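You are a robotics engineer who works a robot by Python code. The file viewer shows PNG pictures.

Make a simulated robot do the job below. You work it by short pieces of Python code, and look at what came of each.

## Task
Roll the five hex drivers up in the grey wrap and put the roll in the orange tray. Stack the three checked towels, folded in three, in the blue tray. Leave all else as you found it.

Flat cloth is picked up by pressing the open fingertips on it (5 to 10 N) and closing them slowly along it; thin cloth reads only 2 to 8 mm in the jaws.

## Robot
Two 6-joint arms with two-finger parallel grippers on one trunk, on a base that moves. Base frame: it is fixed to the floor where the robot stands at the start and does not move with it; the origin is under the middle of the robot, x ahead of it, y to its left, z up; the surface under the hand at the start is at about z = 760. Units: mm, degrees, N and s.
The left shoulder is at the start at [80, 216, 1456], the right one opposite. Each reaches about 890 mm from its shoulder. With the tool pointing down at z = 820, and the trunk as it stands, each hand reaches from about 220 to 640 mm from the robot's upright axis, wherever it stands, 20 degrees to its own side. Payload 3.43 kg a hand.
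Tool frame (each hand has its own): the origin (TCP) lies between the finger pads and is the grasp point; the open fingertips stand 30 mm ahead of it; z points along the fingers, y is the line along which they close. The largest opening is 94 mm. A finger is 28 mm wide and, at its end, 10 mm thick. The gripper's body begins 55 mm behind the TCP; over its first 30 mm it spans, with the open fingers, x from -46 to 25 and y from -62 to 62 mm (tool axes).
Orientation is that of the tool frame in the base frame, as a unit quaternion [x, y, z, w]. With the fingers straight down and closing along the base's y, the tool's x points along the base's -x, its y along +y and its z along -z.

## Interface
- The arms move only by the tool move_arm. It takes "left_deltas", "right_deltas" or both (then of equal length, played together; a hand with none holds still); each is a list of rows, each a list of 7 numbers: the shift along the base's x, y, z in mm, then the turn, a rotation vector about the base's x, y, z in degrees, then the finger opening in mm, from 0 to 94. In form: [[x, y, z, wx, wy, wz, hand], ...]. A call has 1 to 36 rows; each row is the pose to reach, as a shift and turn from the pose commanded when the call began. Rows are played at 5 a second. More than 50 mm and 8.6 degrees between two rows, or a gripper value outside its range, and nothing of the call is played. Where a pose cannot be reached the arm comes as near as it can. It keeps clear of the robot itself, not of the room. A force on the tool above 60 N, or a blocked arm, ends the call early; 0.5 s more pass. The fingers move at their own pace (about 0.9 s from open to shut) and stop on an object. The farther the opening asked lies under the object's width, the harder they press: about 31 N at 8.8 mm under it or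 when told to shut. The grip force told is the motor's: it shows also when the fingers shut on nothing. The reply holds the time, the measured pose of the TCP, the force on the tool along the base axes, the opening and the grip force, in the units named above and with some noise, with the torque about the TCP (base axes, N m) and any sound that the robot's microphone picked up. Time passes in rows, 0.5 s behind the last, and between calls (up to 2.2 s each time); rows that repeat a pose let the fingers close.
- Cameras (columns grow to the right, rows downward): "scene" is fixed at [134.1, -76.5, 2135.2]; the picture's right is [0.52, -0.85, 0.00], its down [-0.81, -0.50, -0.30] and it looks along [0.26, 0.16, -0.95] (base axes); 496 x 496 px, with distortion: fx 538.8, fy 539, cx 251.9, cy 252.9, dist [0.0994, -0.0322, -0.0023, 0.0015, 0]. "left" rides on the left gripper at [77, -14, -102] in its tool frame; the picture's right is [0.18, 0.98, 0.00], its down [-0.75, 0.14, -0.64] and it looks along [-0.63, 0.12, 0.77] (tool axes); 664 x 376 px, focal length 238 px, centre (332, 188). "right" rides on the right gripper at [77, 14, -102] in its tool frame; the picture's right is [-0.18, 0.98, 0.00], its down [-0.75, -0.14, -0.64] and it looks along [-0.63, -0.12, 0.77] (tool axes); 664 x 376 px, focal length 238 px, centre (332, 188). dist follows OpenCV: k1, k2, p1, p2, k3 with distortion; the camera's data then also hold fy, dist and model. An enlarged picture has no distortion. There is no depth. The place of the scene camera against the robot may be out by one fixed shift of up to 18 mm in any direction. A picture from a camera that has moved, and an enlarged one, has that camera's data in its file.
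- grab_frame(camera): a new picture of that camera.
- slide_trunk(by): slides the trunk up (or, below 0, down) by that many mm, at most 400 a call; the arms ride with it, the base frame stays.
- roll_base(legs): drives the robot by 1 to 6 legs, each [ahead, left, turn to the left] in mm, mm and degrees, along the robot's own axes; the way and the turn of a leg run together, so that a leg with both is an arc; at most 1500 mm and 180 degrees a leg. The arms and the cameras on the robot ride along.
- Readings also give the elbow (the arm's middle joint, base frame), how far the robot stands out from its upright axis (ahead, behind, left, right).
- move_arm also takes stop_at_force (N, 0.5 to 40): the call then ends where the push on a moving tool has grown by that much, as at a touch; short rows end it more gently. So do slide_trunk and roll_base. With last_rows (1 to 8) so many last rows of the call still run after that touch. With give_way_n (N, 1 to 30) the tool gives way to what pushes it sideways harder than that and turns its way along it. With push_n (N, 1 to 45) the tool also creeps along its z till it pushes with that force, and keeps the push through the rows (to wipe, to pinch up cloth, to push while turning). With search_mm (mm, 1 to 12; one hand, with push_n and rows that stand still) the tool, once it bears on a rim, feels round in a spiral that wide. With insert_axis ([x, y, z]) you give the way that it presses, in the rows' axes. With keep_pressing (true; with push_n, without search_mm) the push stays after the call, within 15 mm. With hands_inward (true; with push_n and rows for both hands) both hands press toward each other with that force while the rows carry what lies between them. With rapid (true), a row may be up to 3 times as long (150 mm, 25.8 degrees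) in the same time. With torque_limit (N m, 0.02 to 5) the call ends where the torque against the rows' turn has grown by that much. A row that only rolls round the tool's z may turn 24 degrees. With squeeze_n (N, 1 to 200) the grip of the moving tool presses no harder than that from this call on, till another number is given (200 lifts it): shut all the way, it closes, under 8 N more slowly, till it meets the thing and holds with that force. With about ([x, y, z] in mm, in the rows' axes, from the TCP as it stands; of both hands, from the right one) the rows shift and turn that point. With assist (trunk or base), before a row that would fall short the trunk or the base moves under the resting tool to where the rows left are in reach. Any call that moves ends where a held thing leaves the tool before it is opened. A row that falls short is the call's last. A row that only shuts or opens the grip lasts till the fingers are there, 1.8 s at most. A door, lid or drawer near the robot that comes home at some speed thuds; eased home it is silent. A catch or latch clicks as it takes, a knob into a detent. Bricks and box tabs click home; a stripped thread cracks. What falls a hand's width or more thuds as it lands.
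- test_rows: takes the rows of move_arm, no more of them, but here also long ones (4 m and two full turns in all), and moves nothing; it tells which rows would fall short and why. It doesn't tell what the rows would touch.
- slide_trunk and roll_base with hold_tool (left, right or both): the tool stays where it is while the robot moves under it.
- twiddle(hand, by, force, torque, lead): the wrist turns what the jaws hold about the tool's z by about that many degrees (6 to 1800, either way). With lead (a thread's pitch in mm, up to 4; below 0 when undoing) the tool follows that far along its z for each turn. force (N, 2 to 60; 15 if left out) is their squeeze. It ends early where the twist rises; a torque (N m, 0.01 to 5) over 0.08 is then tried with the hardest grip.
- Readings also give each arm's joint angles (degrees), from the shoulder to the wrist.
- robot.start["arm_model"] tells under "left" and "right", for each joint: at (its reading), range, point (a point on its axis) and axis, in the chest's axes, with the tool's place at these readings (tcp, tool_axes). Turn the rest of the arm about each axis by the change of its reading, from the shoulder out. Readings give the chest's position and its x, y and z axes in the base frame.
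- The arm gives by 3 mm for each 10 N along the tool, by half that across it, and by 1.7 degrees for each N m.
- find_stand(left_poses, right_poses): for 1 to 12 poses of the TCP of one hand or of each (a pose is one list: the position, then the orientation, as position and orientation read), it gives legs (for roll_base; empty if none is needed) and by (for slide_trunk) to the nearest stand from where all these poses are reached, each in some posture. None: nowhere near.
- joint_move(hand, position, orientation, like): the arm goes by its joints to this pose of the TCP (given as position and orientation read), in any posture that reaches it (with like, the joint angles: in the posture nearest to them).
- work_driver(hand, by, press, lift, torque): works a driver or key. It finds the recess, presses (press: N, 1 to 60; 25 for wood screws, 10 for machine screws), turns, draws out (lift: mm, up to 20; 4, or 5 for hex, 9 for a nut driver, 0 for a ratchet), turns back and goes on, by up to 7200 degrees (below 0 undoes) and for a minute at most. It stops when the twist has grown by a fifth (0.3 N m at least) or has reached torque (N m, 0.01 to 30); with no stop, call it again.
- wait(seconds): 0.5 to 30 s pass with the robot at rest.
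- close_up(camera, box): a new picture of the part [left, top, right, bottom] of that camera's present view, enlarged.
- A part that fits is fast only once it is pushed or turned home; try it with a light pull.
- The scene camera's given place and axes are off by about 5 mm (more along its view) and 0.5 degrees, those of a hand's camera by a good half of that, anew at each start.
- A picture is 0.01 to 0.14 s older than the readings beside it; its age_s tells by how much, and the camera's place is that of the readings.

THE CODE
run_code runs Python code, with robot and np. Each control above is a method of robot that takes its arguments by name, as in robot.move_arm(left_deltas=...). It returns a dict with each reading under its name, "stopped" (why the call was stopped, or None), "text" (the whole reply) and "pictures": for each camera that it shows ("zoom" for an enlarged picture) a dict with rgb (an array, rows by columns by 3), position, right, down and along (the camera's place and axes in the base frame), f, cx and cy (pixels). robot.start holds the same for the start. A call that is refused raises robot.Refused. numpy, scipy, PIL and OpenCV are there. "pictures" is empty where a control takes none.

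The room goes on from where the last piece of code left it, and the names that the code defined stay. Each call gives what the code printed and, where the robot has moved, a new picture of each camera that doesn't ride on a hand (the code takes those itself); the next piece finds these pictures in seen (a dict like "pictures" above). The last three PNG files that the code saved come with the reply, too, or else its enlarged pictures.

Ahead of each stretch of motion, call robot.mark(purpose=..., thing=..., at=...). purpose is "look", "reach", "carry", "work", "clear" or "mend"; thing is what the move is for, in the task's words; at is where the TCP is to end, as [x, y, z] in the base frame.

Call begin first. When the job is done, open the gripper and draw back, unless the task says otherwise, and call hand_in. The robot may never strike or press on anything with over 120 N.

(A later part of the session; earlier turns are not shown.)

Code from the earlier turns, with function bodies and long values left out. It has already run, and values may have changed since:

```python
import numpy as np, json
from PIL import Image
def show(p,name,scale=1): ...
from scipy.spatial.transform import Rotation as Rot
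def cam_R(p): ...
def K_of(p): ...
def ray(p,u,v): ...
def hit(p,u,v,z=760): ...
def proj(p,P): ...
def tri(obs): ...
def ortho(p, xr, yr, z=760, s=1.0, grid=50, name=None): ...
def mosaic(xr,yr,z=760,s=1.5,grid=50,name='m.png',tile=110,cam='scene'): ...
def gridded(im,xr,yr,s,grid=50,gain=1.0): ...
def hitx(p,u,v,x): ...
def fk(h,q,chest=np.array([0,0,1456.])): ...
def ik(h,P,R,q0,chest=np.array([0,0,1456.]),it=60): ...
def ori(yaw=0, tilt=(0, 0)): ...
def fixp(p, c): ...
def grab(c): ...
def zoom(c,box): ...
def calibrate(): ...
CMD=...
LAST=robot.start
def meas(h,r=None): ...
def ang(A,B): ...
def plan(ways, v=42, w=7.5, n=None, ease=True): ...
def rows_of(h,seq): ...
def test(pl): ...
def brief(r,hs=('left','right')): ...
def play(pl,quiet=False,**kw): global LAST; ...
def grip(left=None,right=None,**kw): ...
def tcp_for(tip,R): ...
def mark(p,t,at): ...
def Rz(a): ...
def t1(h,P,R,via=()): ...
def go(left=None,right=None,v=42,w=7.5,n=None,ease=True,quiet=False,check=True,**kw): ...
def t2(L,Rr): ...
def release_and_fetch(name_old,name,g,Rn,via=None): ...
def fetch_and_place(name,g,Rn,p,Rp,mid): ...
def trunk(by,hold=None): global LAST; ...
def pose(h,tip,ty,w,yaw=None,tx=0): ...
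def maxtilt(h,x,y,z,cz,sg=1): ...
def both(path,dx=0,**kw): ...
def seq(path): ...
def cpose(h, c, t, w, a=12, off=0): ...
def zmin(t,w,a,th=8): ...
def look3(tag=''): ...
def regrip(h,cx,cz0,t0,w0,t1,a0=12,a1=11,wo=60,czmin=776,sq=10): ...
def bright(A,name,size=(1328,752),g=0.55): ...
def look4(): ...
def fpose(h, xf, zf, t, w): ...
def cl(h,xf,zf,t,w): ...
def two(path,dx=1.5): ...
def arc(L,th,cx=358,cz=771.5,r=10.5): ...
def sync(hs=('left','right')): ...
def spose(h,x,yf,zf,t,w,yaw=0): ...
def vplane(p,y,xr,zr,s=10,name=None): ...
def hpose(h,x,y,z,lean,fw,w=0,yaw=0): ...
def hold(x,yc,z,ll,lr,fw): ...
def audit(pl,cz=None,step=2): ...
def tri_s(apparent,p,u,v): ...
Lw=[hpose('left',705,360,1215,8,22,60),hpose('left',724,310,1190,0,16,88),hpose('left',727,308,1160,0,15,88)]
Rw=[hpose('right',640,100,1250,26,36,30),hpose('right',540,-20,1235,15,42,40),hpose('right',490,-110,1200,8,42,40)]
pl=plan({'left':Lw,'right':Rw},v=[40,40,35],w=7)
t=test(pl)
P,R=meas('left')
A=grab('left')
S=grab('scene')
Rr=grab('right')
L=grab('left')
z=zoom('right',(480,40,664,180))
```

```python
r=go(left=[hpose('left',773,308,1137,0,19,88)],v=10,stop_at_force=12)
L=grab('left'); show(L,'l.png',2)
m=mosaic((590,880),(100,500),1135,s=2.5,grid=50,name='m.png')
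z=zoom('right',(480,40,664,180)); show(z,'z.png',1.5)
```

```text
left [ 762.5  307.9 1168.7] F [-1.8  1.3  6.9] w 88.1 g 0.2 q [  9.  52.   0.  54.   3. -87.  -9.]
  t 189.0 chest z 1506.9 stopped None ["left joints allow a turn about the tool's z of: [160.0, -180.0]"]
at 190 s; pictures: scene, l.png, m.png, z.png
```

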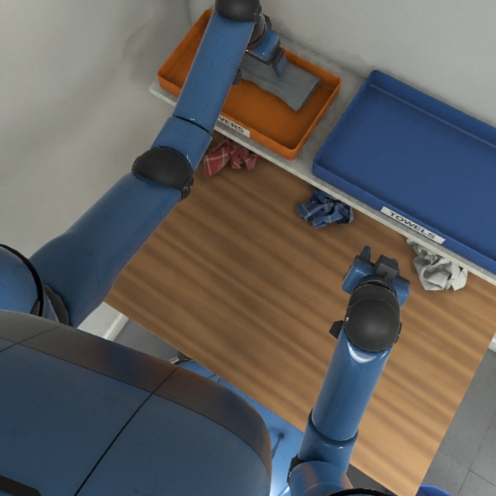

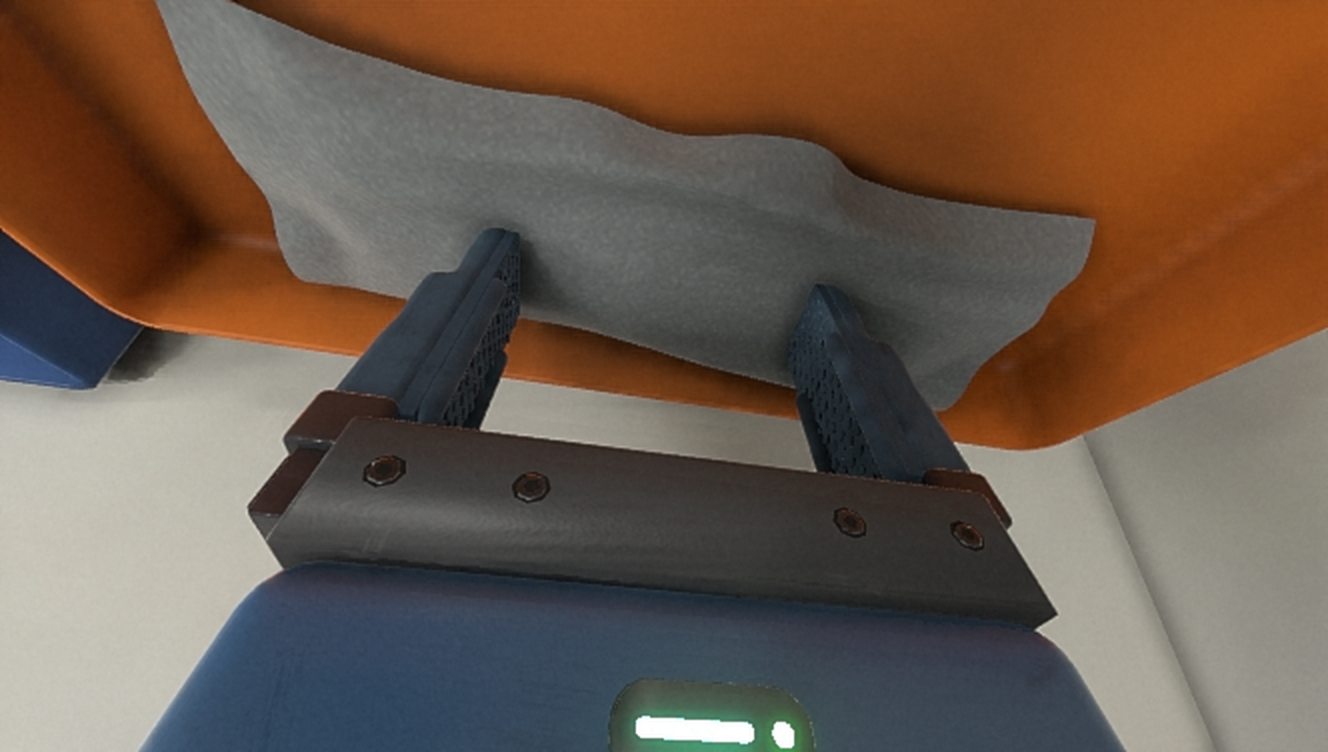

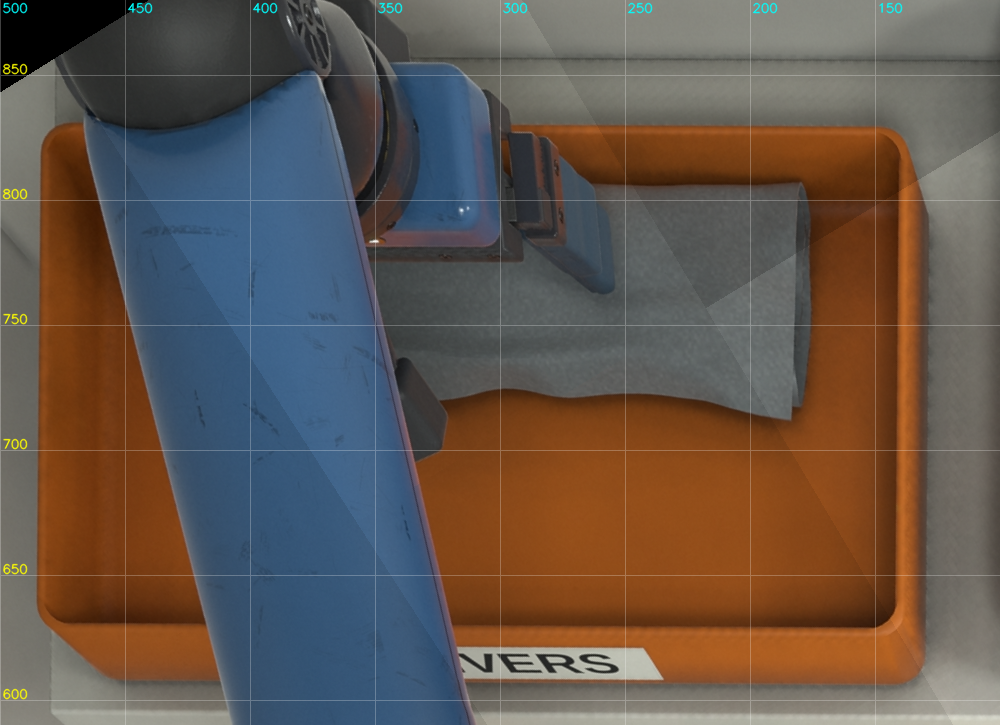

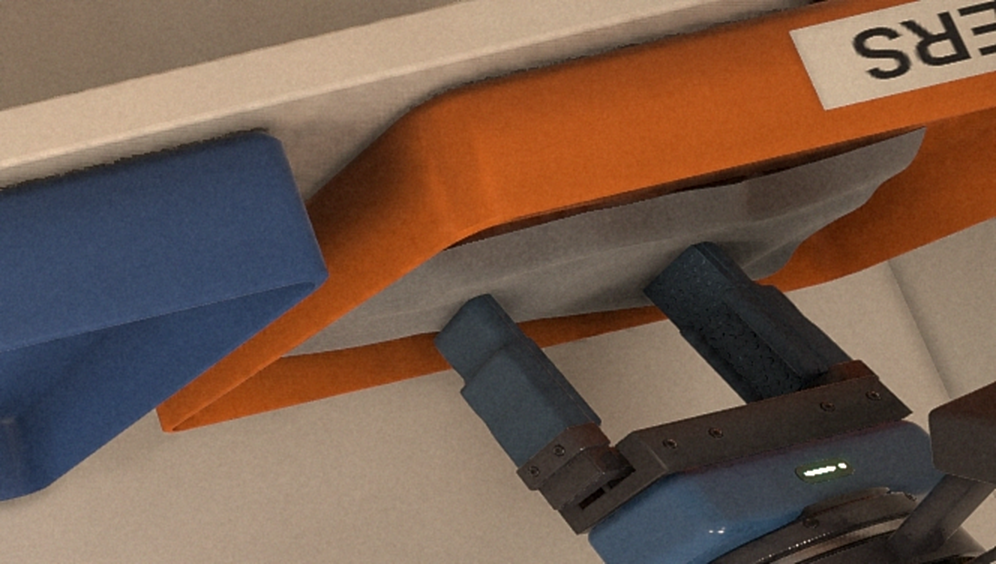

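```python
a=zoom('scene',(195,125,270,190)); b=zoom('scene',(287,175,362,240)); c=zoom('scene',(398,230,478,300))
for p,n in((a,'a.png'),(b,'b.png'),(c,'c.png')):
    print(p['rgb'].shape); bright(p,n,(p['rgb'].shape[1]*2,p['rgb'].shape[0]*2),0.7)
```

```text
(496, 496, 3)
(496, 496, 3)
(496, 496, 3)
at 190 s; pictures: a.png, b.png, c.png
```

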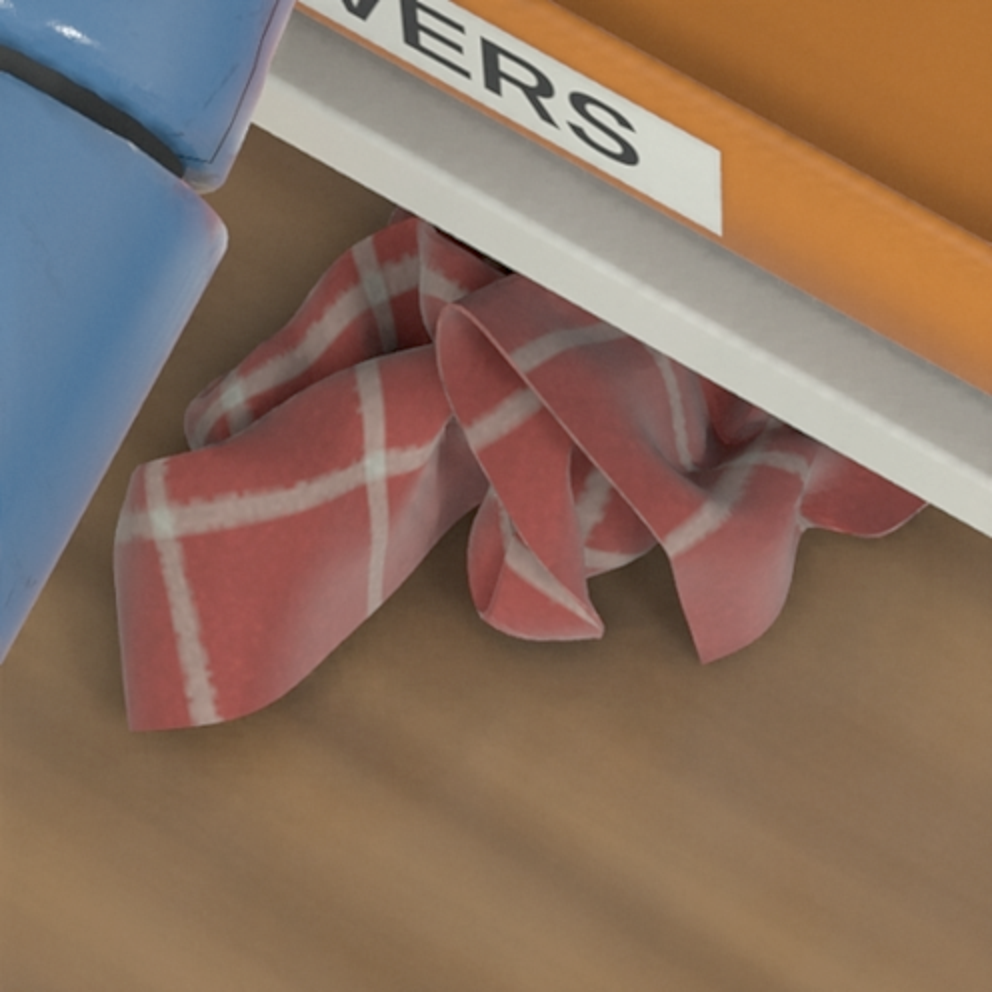

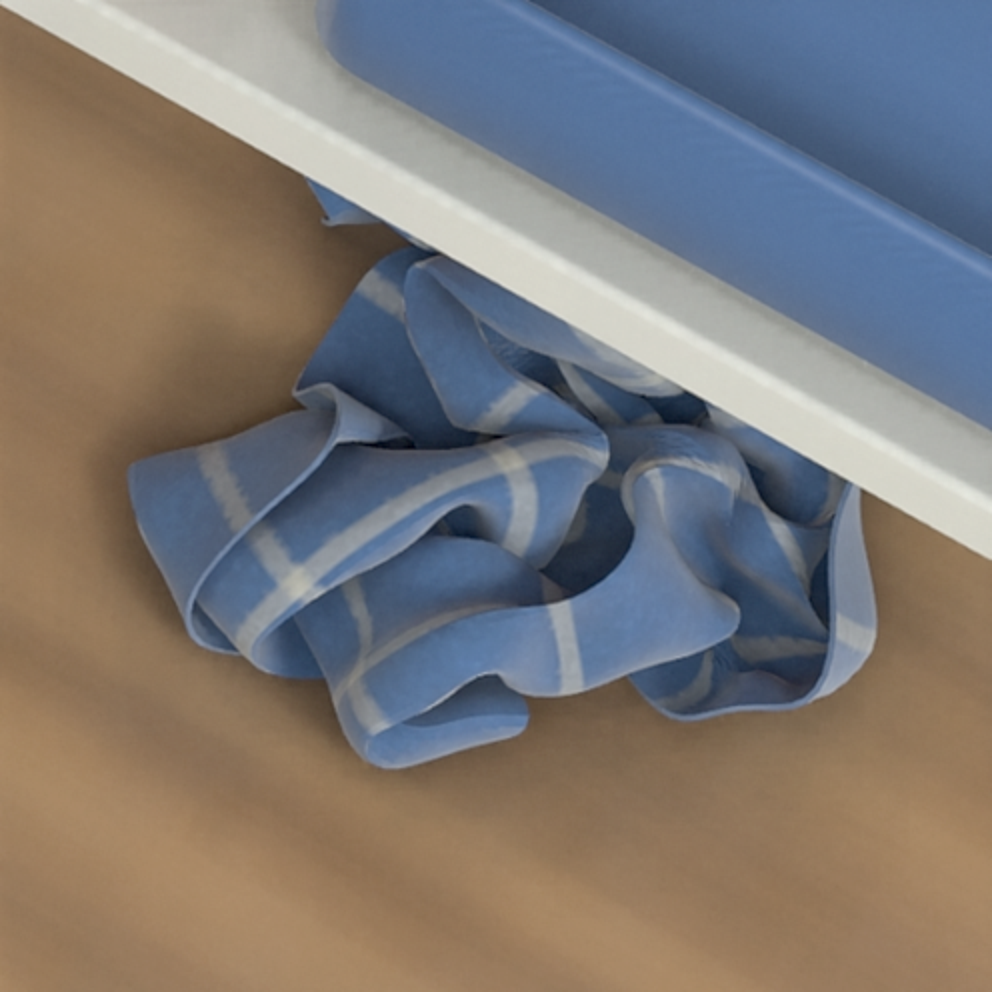

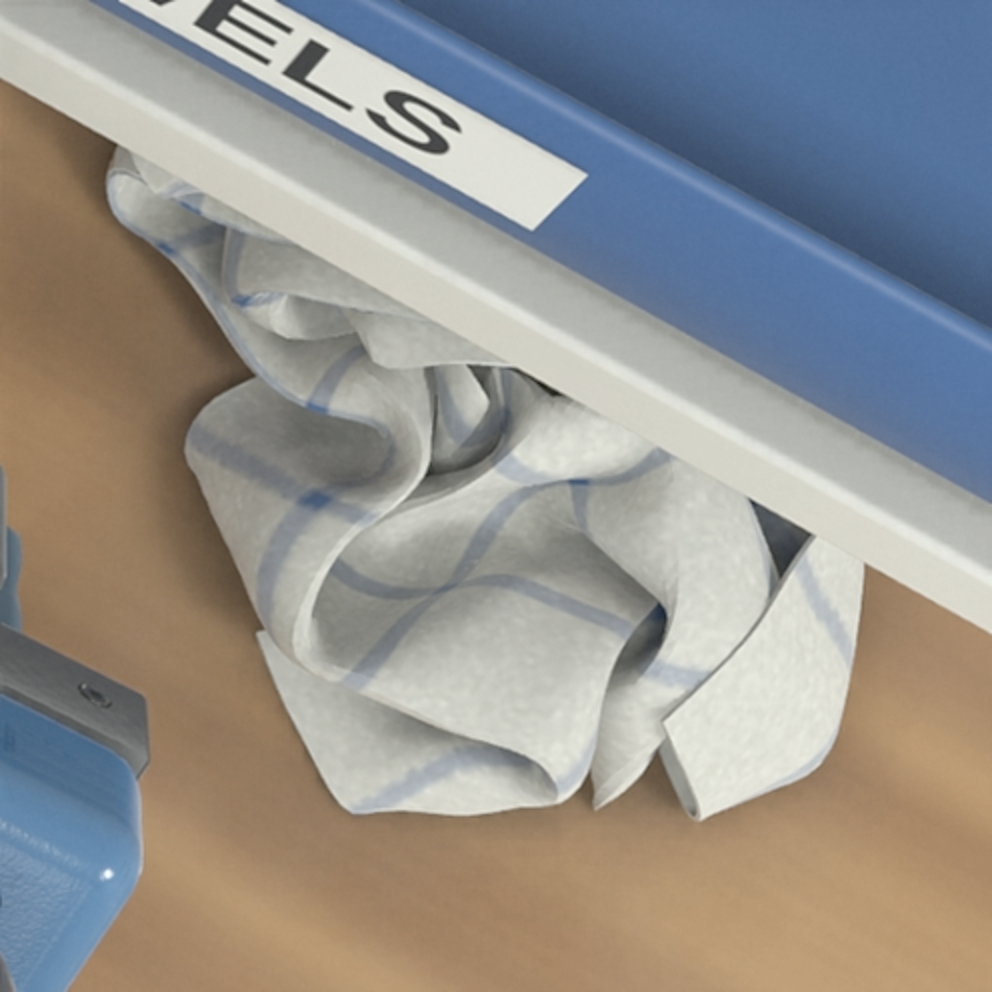

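```python
ways={'left':[hpose('left',768,308,1160,0,24,80),hpose('left',700,312,1198,0,34,70),hpose('left',590,325,1205,0,34,70),hpose('left',530,340,1130,0,28,70),hpose('left',535,350,985,0,20,70)]}
pl=plan(ways,v=[18,40,45,45,45]); print(test(pl)); audit(pl)
```

```text
every row is in reach
  left least clearance (41, 12, 'hand', [501.0, 350.0, 1079.0], 1100) max y 408
at 190 s; pictures: scene
```

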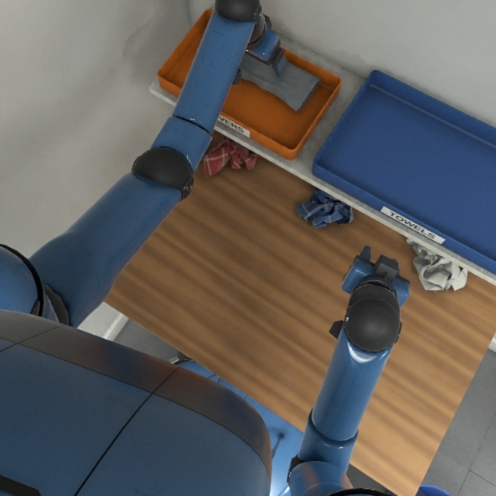

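```python
mark('clear','roll of hex drivers in grey wrap',pl['left'][-1][0])
play(pl)
mark('reach','red checked towel',CMD['left'][0]+[0,0,-80])
trunk(-80)
L=grab('left'); bright(L,'l.png')
m=mosaic((590,880),(100,500),1135,s=2.5,grid=50,name='m.png')
```

```text
left [ 526.   349.8 1011.9] F [0.4 1.5 0.2] w 70.2 g 0.0 q [ 20.   7.   0.  99.   7. -87. -19.]
  t 192.8 chest z 1506.9 stopped None ["left joints allow a turn about the tool's z of: [150.0, -190.0]"]
  left [525.8 350.4 932.5] F [ 0.3  1.  -1.1] w 70.2 g 0.0 q [ 20.   7.   0.  99.   7. -87. -19.]
  right [ 470.7 -114.2 1141.1] F [-0.2 -1.5 -0.1] w 40.4 g 0.1 q [ -16.    0.    0.  142.   -3. -100.   11.]
  t 194.3 chest z 1427.0 stopped None []
at 194 s; pictures: scene, l.png, m.png
```

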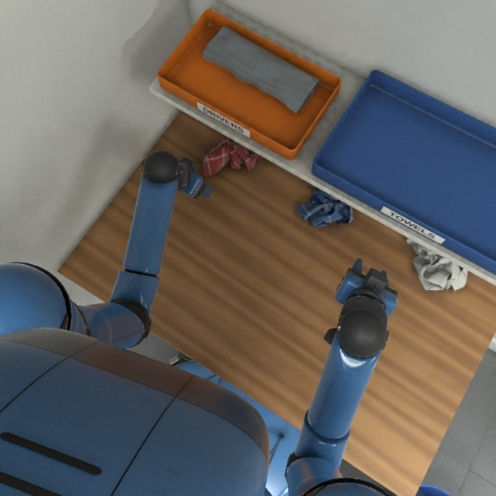

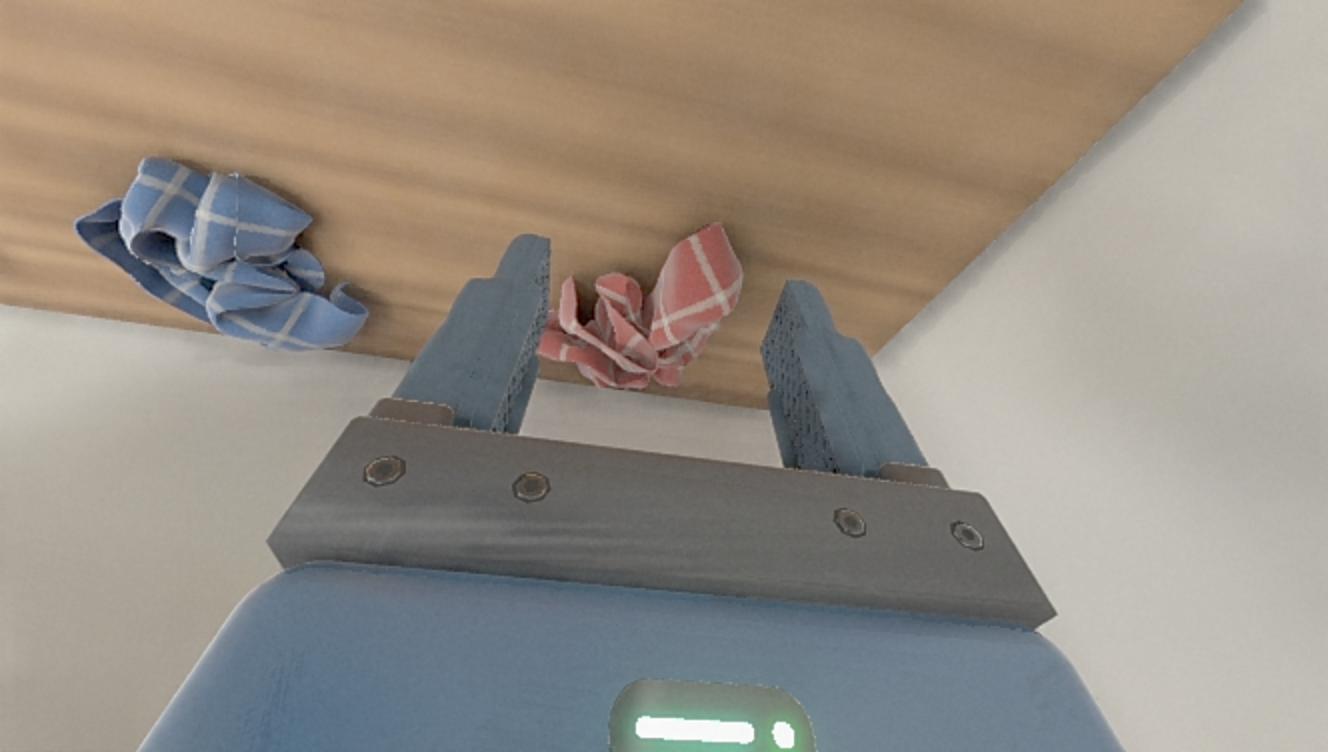

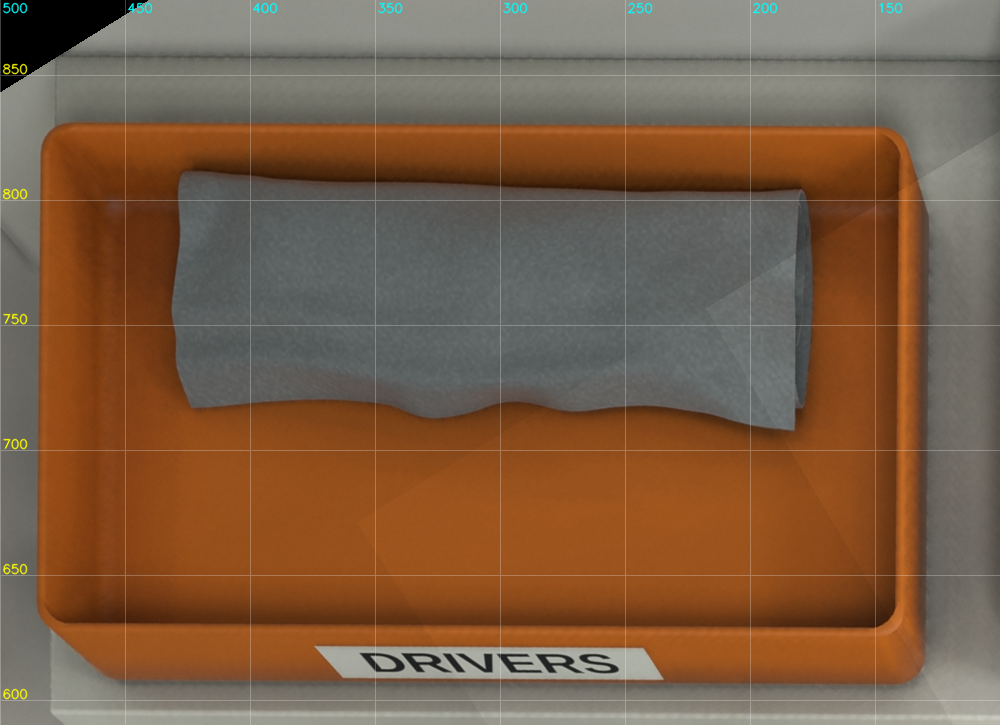

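```python
def rshow(p,name,scale=2,g=0.7,rot=True):
    im=np.clip((p['rgb']/255.)**g*255,0,255).astype(np.uint8)
    if rot: im=im[::-1,::-1]
    Image.fromarray(np.ascontiguousarray(im)).resize((int(im.shape[1]*scale),int(im.shape[0]*scale)),Image.LANCZOS).save(name)
A=zoom('left',(255,105,390,200)); print(A['rgb'].shape); rshow(A,'a.png',2,0.6)
B=zoom('left',(30,70,195,182)); print(B['rgb'].shape); rshow(B,'b.png',2,0.6)
SA=zoom('scene',(195,125,270,190)); rshow(SA,'c.png',2,0.7,False)
```

```text
(376, 664, 3)
(376, 664, 3)
at 194 s; pictures: a.png, b.png, c.png
```

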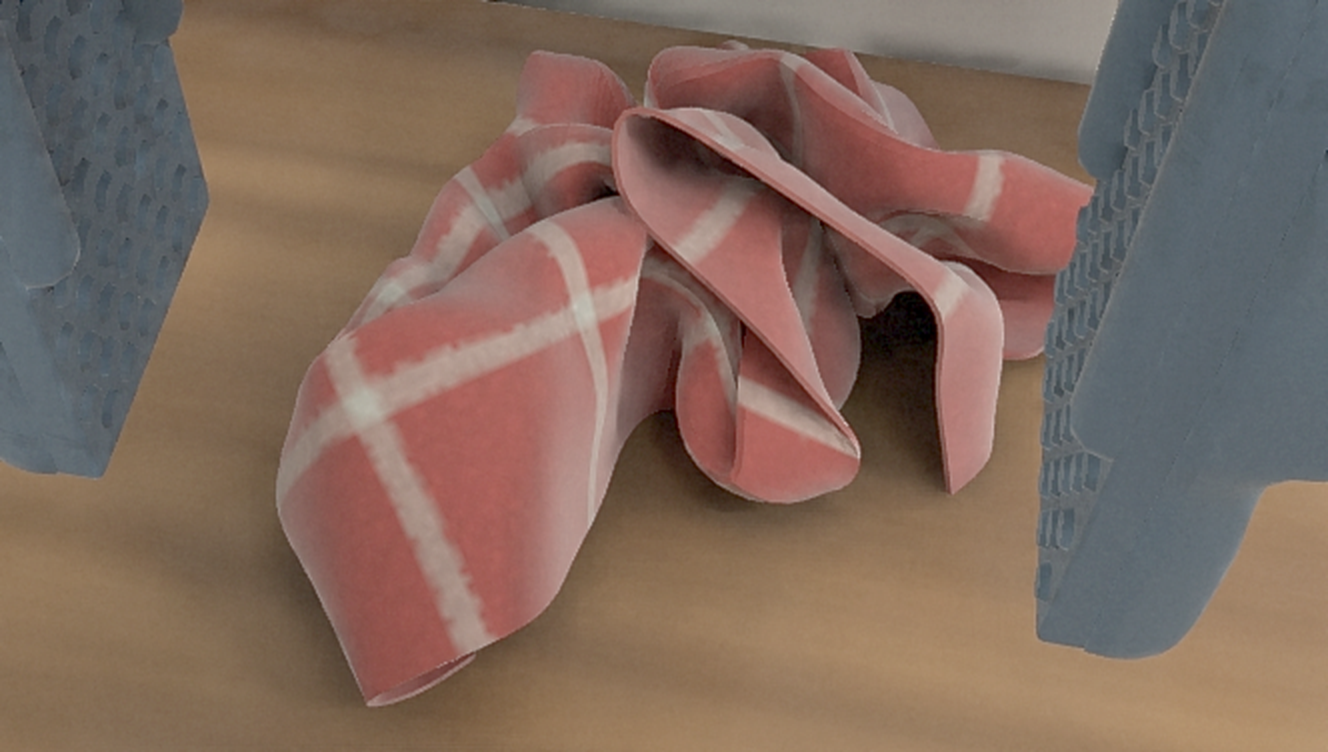

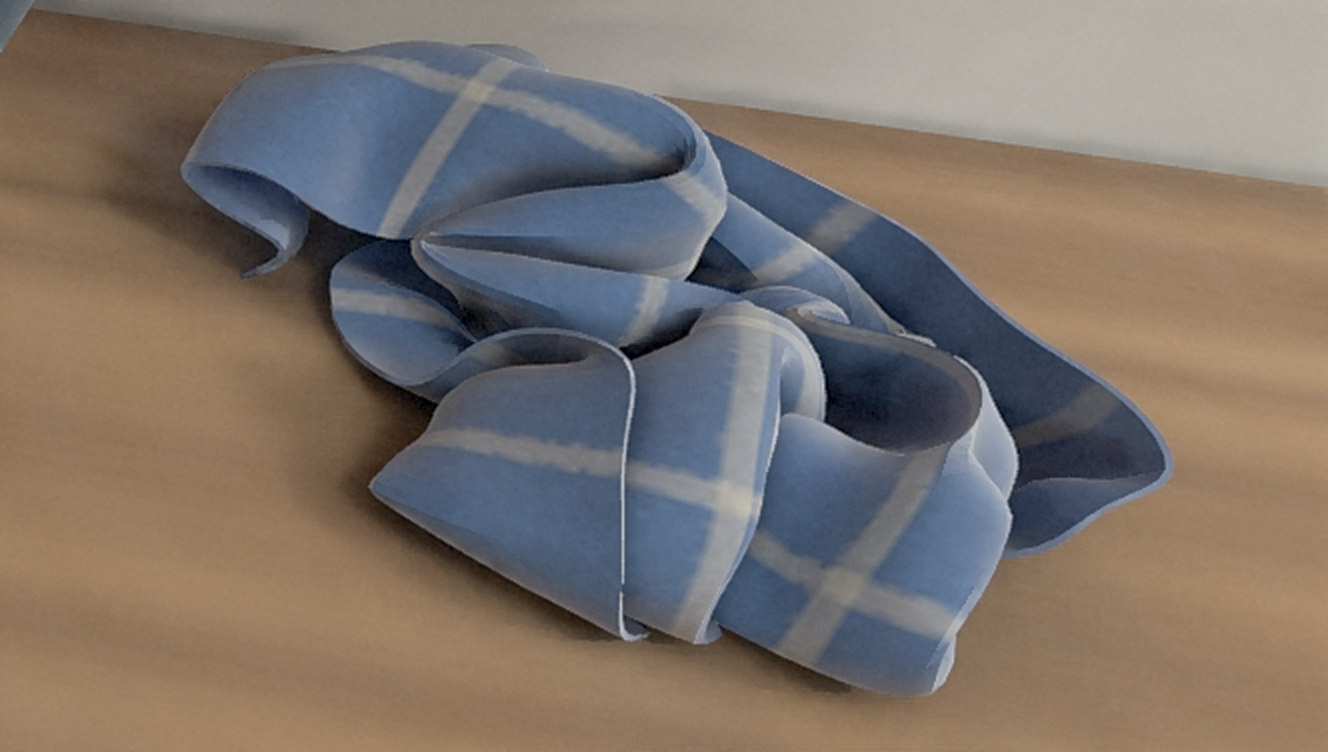

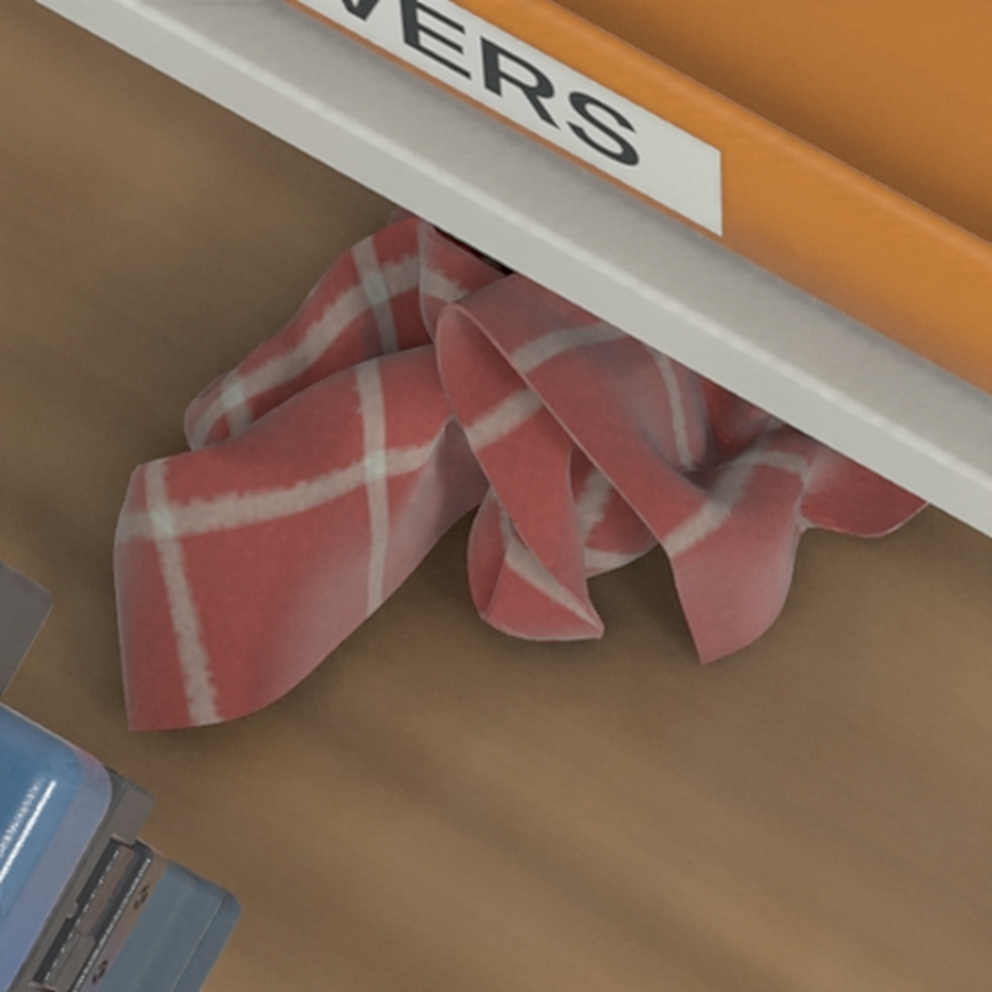

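```python
def rp(p,x,y,s=2):
    h,w=p['rgb'].shape[:2]; return (p,w-0.5-(x+0.5)/s,h-0.5-(y+0.5)/s)
def np_(p,x,y,s=2): return (p,(x+0.5)/s-0.5,(y+0.5)/s-0.5)
for nm,a,c in [('corner',(950,492),(702,662)),('stripe edge',(940,308),(672,555)),('stripe2 edge',(745,165),(517,362)),('loop top',(640,112),(455,305)),('stripe3',(680,255),(472,440)),('tip2',(857,455),(602,630)),('left tip',(368,703),(130,730)),('cross',(363,408),(162,522)),('cross2',(585,308),(376,468)),('edge2?',(992,450),(775,630))]:
    print(nm,tri([rp(A,*a),np_(SA,*c)]))
```

```text
corner (array([699.3, 299.9, 760.1]), [0.5937792580783968, 0.5937792580785497])
stripe edge (array([700.1, 307.6, 801. ]), [1.1708928309408544, 1.1708928309408608])
stripe2 edge (array([710.8, 348.9, 820.3]), [2.4573715279551314, 2.4573715279552704])
loop top (array([713.7, 367.2, 825.5]), [0.3249753124109797, 0.324975312410872])
stripe3 (array([698.4, 355.2, 805.6]), [0.7645439955085827, 0.7645439955085002])
tip2 (array([689.1, 318.5, 773.7]), [1.0277894015564422, 1.027789401556484])
left tip (array([619.3, 391.5, 767.9]), [0.26867505635736016, 0.2686750563574702])
cross (array([651. , 401.2, 799.7]), [0.3207951015643003, 0.32079510156440616])
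cross2 (array([684.2, 370. , 801.3]), [0.6716493910683364, 0.6716493910682305])
edge2? (array([714.5, 291.3, 759. ]), [0.9955195408926104, 0.9955195408926493])
at 194 s; pictures: none, as the robot has not moved
```

```python
g=hpose('left',716,295,771,0,43,28)
print(test(plan({'left':[g]})))
pl=plan({'left':[hpose('left',610,310,835,0,34,40),hpose('left',678,296,783,0,43,28)]},v=[40,28]); print(test(pl)); audit(pl)
mark('reach','red checked towel',g[0])
play(pl)
L=grab('left'); rshow(L,'l.png',2,0.6)
A=zoom('left',(230,60,430,200)); rshow(A,'a.png',2,0.6)
```

```text
every row is in reach
every row is in reach
  left least clearance (38, 6, 'hand', [610.0, 296.0, 856.0], 700) max y 398
  left [658.4 296.1 803.2] F [-0.5  3.  -0.8] w 29.5 g 0.0 q [ 10.  20.   0.  49.  16. -27. -22.]
  t 196.2 chest z 1427.0 stopped None ["left joints allow a turn about the tool's z of: [150.0, -190.0]"]
at 196 s; pictures: scene, l.png, a.png
```

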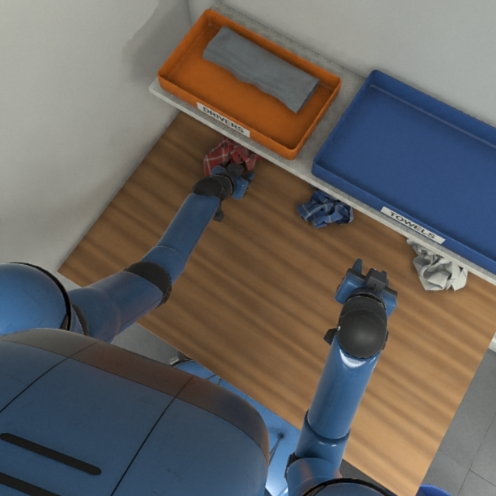

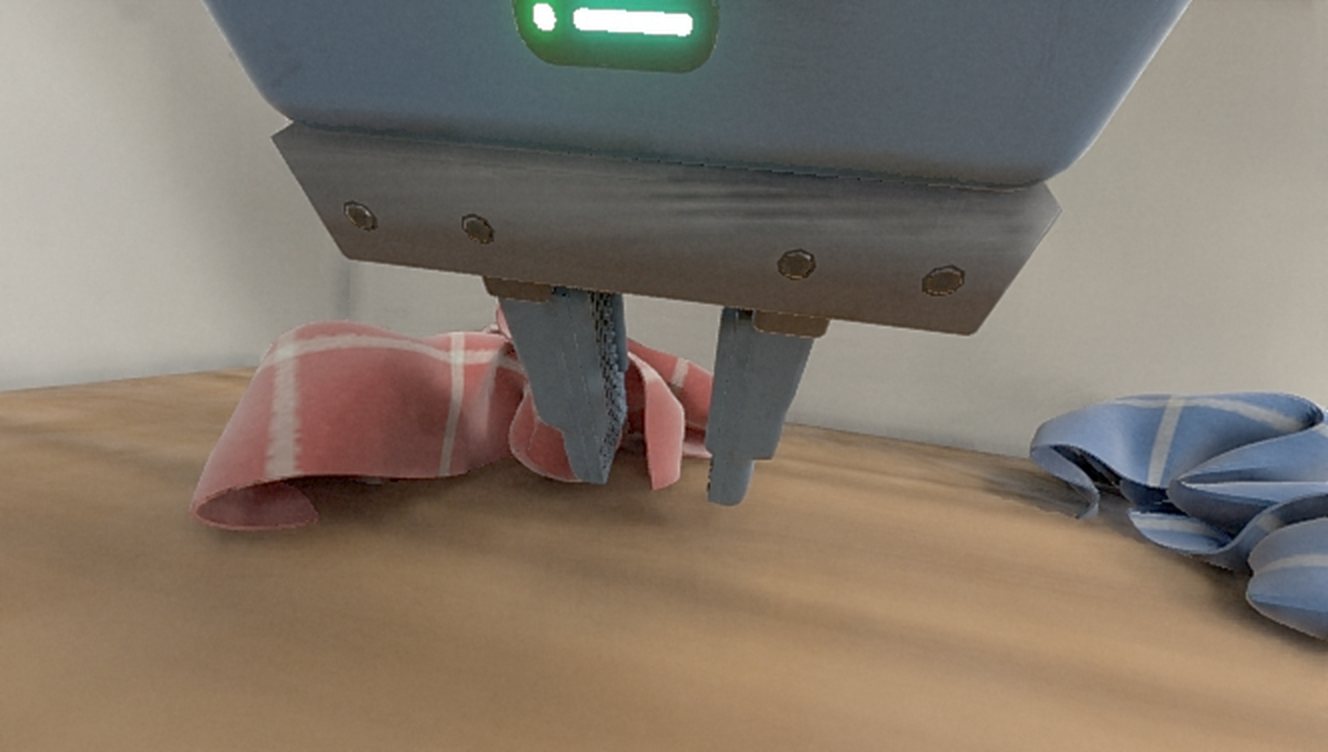

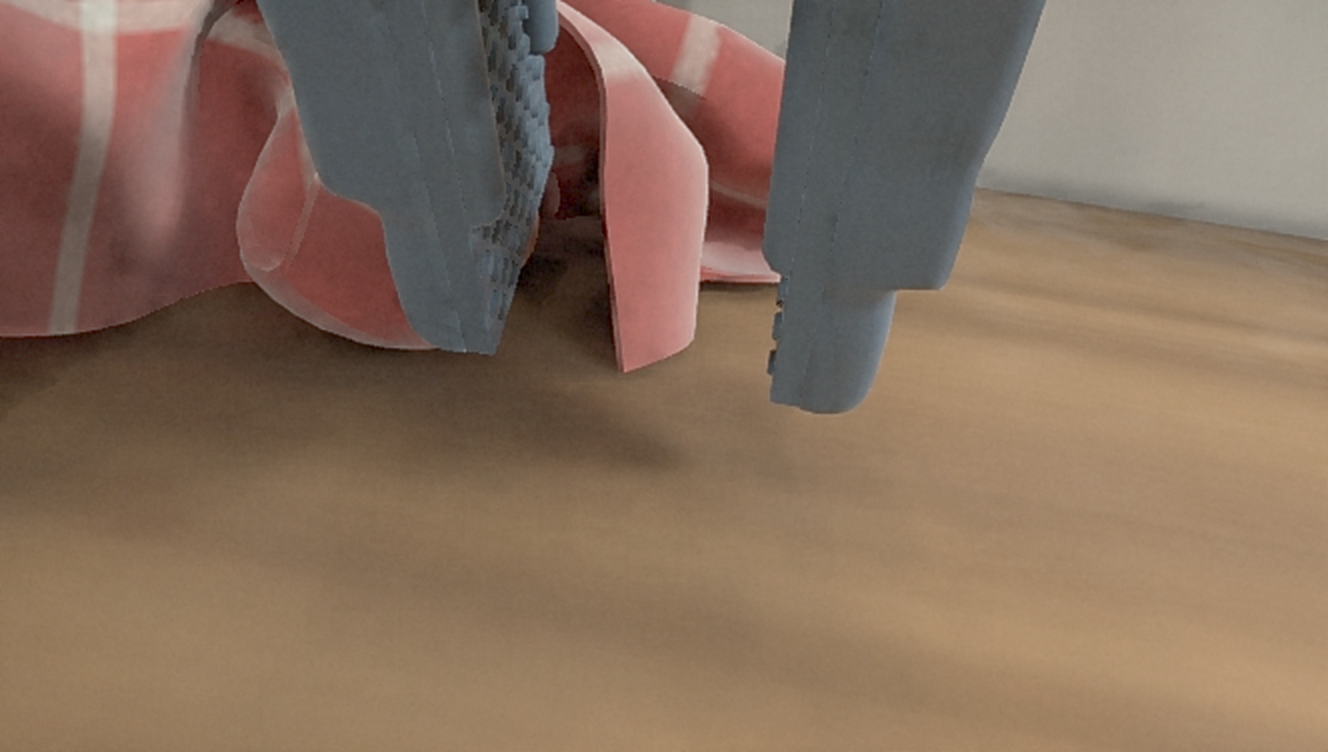

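```python
print(hit(*rp(A,624,372),761), hit(*rp(A,695,340),761))
r=go(left=[hpose('left',717,296,772.5,0,43,28)],v=18,stop_at_force=10)
A=zoom('left',(230,60,430,200)); rshow(A,'a.png',2,0.6)
grip(left=0)
B=zoom('left',(230,60,430,200)); rshow(B,'b.png',2,0.6)
```

```text
[698.6 300.1 761. ] [715.9 292.1 761. ]
  left [696.5 296.2 793. ] F [ 0.5  1.4 -1.4] w 29.5 g 0.0 q [ 10.  38.   0.  14.  34. -12. -40.]
  t 198.5 chest z 1426.7 stopped None ["left joints allow a turn about the tool's z of: [130.0, -230.0]"]
  left [697.3 296.2 793.5] F [ 0.8  1.3 -1.3] w 4.9 g 30.5 q [ 10.  38.   0.  14.  34. -12. -40.]
  t 199.7 chest z 1426.8 stopped None ["left joints allow a turn about the tool's z of: [130.0, -230.0]"]
at 201 s; pictures: scene, a.png, b.png
```

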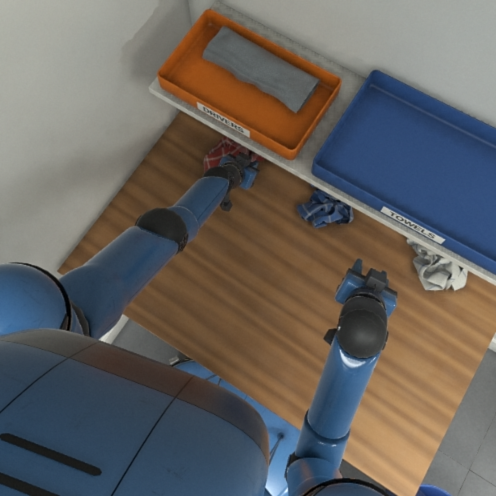

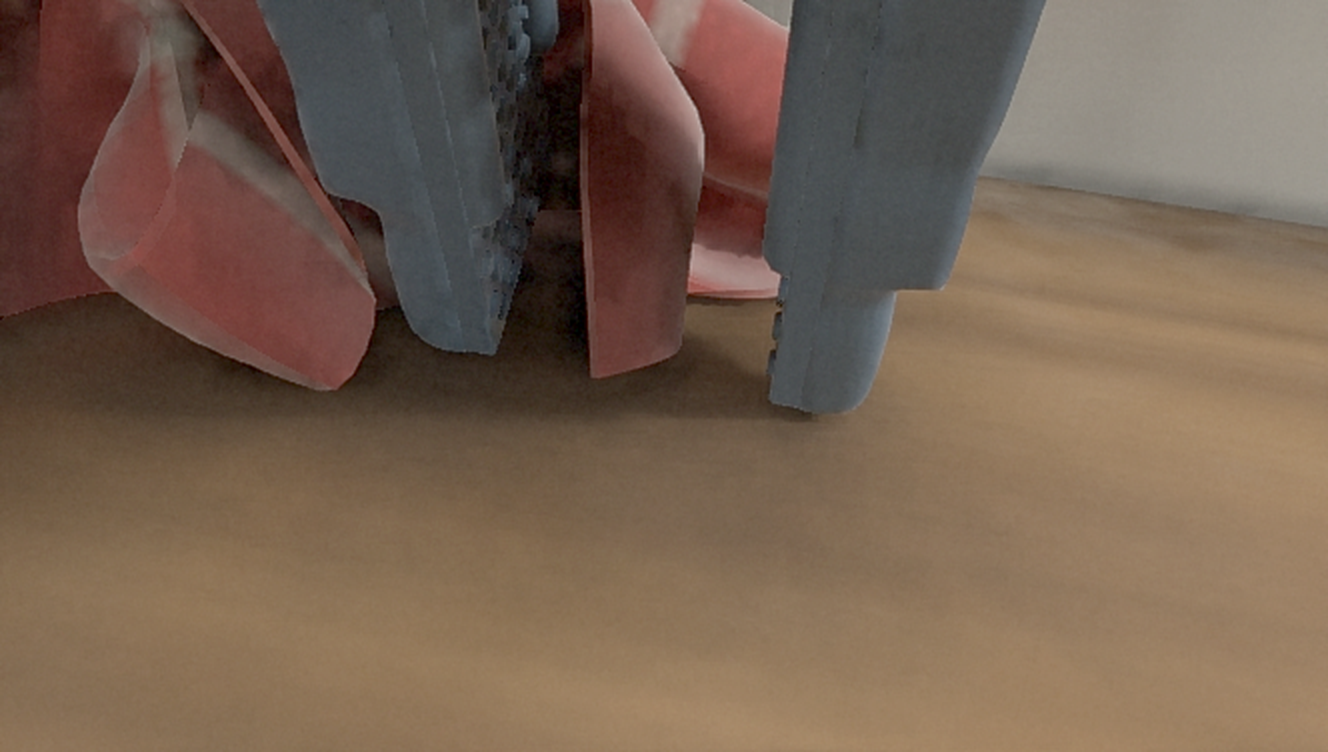

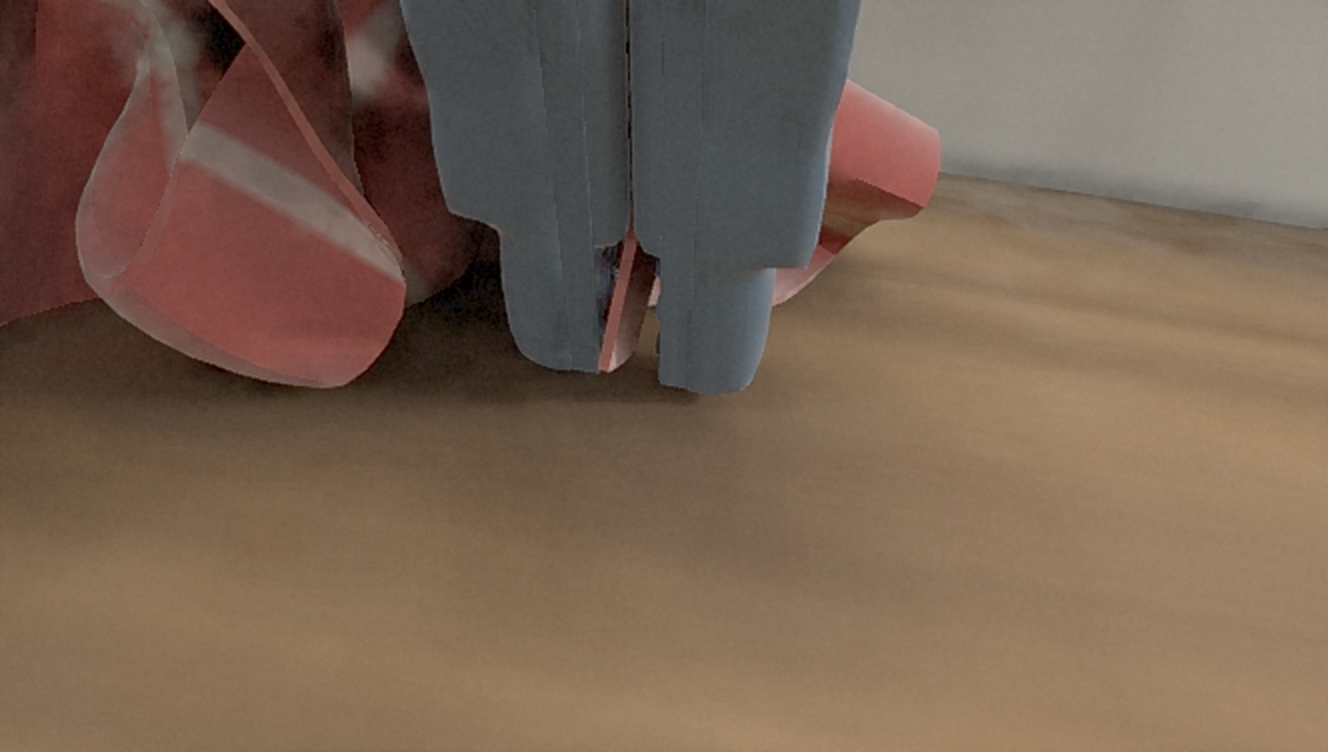

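```python
def aR(az,el,roll=0):
    return Rot.from_euler('z',az,degrees=True).as_matrix()@Rot.from_euler('y',-(90+el),degrees=True).as_matrix()@ori(roll,(0,0))
def apose(tip,az,el,roll,w):
    R=aR(az,el,roll);return (tcp_for(tip,R),R,w)
def qs(h,p,cz=None,q0=None):
    q,e,pts=ik(h,p[0],p[1],q0 if q0 is not None else LAST[h+'_joint angles'],np.array([0,0,cz or LAST['chest position'][2]]));return np.round(q),np.round(e,1)
def qpath(pl,cz=None,every=3):
    for h,s in pl.items():
        q=LAST[h+'_joint angles']
        for k,p in enumerate(s):
            q,e=qs(h,p,cz,q)
            if k%every==0 or k==len(s)-1: print(' ',h,k,q,e)
print([(j.get('range')) for j in robot.start['arm_model']['left']['joints']] if 'joints' in robot.start['arm_model']['left'] else robot.start['arm_model']['left'].keys())
print(aR(0,-47,0).round(2), CMD['left'][1].round(2))
ways={'left':[apose((650,296,800),0,-47,0,0),apose((545,275,880),-5,-48,-15,0),apose((495,215,1060),-15,-42,-55,0),apose((505,150,1270),-25,-28,-85,0)],
      'right':[apose((485,-112,1112),12,-47,0,40),apose((475,-118,1080),25,-42,0,45),apose((460,-125,1015),48,-30,0,55),apose((450,-120,965),68,-18,0,60)]}
pl=plan(ways,v=[28,42,45,45]); print(len(pl['left']),test(pl)); audit(pl); qpath(pl)
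```

```text
dict_keys(['at', 'range', 'point', 'axis', 'slides', 'tcp', 'tool_axes'])
[[-0.7  0.   0.7]
 [ 0.   1.   0. ]
 [-0.7  0.  -0.7]] [[-0.7  0.   0.7]
 [ 0.   1.   0. ]
 [-0.7  0.  -0.7]]
19 left hand would fall short: row 17, 18, 19 (row 17: joint 3 at its end (1 is at the shoulder); short by 35.0 mm and 6.0 degrees; no clear posture reaches the last pose from here; it does with the base -71.0 mm ahead and 71.0 to the left; it does with the tool turned by [-7.0, 2.0, -13.0] degrees about the base axes; with assist the robot looks for a place from which the rows are in reach)
  left least clearance (31, 0, 'hand', [636.0, 296.0, 849.0], 700) max y 354
  right least clearance (131, 0, 'hand', [423.0, -124.0, 1193.0], 1120) max y -66
  left 0 [ 10.  29.   0.  33.  19. -21. -25.] 0.0
  left 3 [ 12.   7.   0.  74.  14. -40. -25.] 0.0
  left 6 [ 13.  -8.   0. 105.  15. -57. -41.] 0.0
  left 9 [ 13. -13.   0. 122.  17. -67. -60.] 0.0
  left 12 [ 10. -11.   0. 136.  19. -80. -75.] 0.0
  left 15 [  8.  -3.   0. 147.  22. -91. -87.] 0.0
  left 18 [   5.   13.    0.  147.   27. -105.  -93.] 32.2
  right 0 [-16.   0.   0. 142.  -3. -99.  10.] 0.0
  right 3 [-14.  -4.   0. 142.   1. -94.  -1.] 0.0
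  right 6 [ -4. -12.   0. 139.  18. -81. -18.] 0.0
  right 9 [  6. -16.   0. 133.  36. -75. -39.] 0.0
  right 12 [ 14. -16.   0. 124.  51. -77. -59.] 0.0
  right 15 [ 19. -12.   0. 112.  65. -83. -76.] 0.0
  right 18 [ 21.  -8.   0. 100.  72. -90. -88.] 0.0
at 204 s; pictures: scene
```

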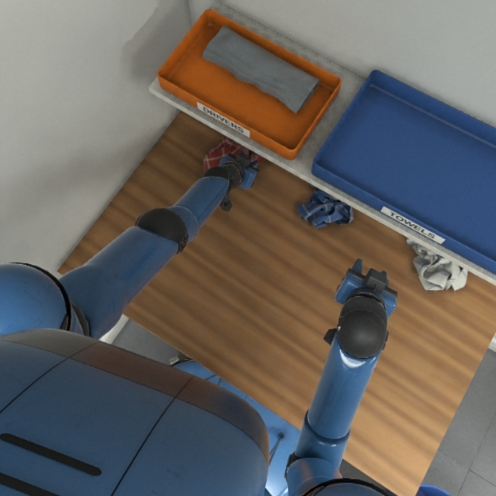

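```python
print(robot.start['arm_model']['left']['range'])
ways={'left':[apose((650,296,800),0,-47,0,0),apose((545,275,880),-10,-48,-8,0),apose((495,215,1060),-32,-40,-30,0),apose((495,140,1270),-52,-24,-50,0)],
      'right':[apose((485,-112,1112),12,-47,0,40),apose((475,-118,1080),25,-42,0,45),apose((460,-125,1015),48,-30,0,55),apose((450,-120,965),68,-18,0,60)]}
pl=plan(ways,v=[28,42,45,45]); t=test(pl); print(len(pl['left']),t); audit(pl); qpath(pl,every=9)
if 'every row is in reach' in t:
    mark('carry','red checked towel',pl['left'][-1][0])
    play(pl)
    Rr=grab('right'); rshow(Rr,'r.png',2,0.7)
    L=grab('left'); rshow(L,'l.png',2,0.7)
    S=grab('scene'); z=zoom('scene',(150,130,330,310)); rshow(z,'z.png',2,0.8,False)
```

```text
[[-107.0, 107.0], [-66.0, 124.0], [0.0, 0.0], [2.0, 147.0], [-164.0, 164.0], [-115.0, 115.0], [-172.0, 172.0]]
18 every row is in reach
  left least clearance (31, 0, 'hand', [636.0, 296.0, 849.0], 700) max y 361
  right least clearance (131, 0, 'hand', [423.0, -124.0, 1193.0], 1120) max y -66
  left 0 [ 10.  29.   0.  33.  19. -21. -25.] 0.0
  left 9 [ 19. -10.   0. 122.  31. -75. -63.] 0.0
  left 17 [  18.   16.    0.  140.   63. -104.  -73.] 0.0
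  right 0 [-16.   0.   0. 142.  -3. -99.  10.] 0.0
  right 9 [  8. -16.   0. 132.  39. -75. -43.] 0.0
  right 17 [ 21.  -8.   0. 100.  72. -90. -88.] 0.0
  left [ 478.6  161.5 1281.1] F [ 0.2  1.  -2.5] w 4.9 g 31.1 q [  18.   16.    0.  140.   63. -104.  -73.]
  right [ 439.8 -146.7  973.5] F [0.2 0.9 3.6] w 58.4 g 0.0 q [ 21.  -8.   0. 100.  72. -90. -88.]
  t 211.2 chest z 1426.8 stopped None ["left joints allow a turn about the tool's z of: [90.0, -240.0]", "right joints allow a turn about the tool's z of: [260.0, -80.0]"]
at 215 s; pictures: scene, r.png, l.png, z.png
```

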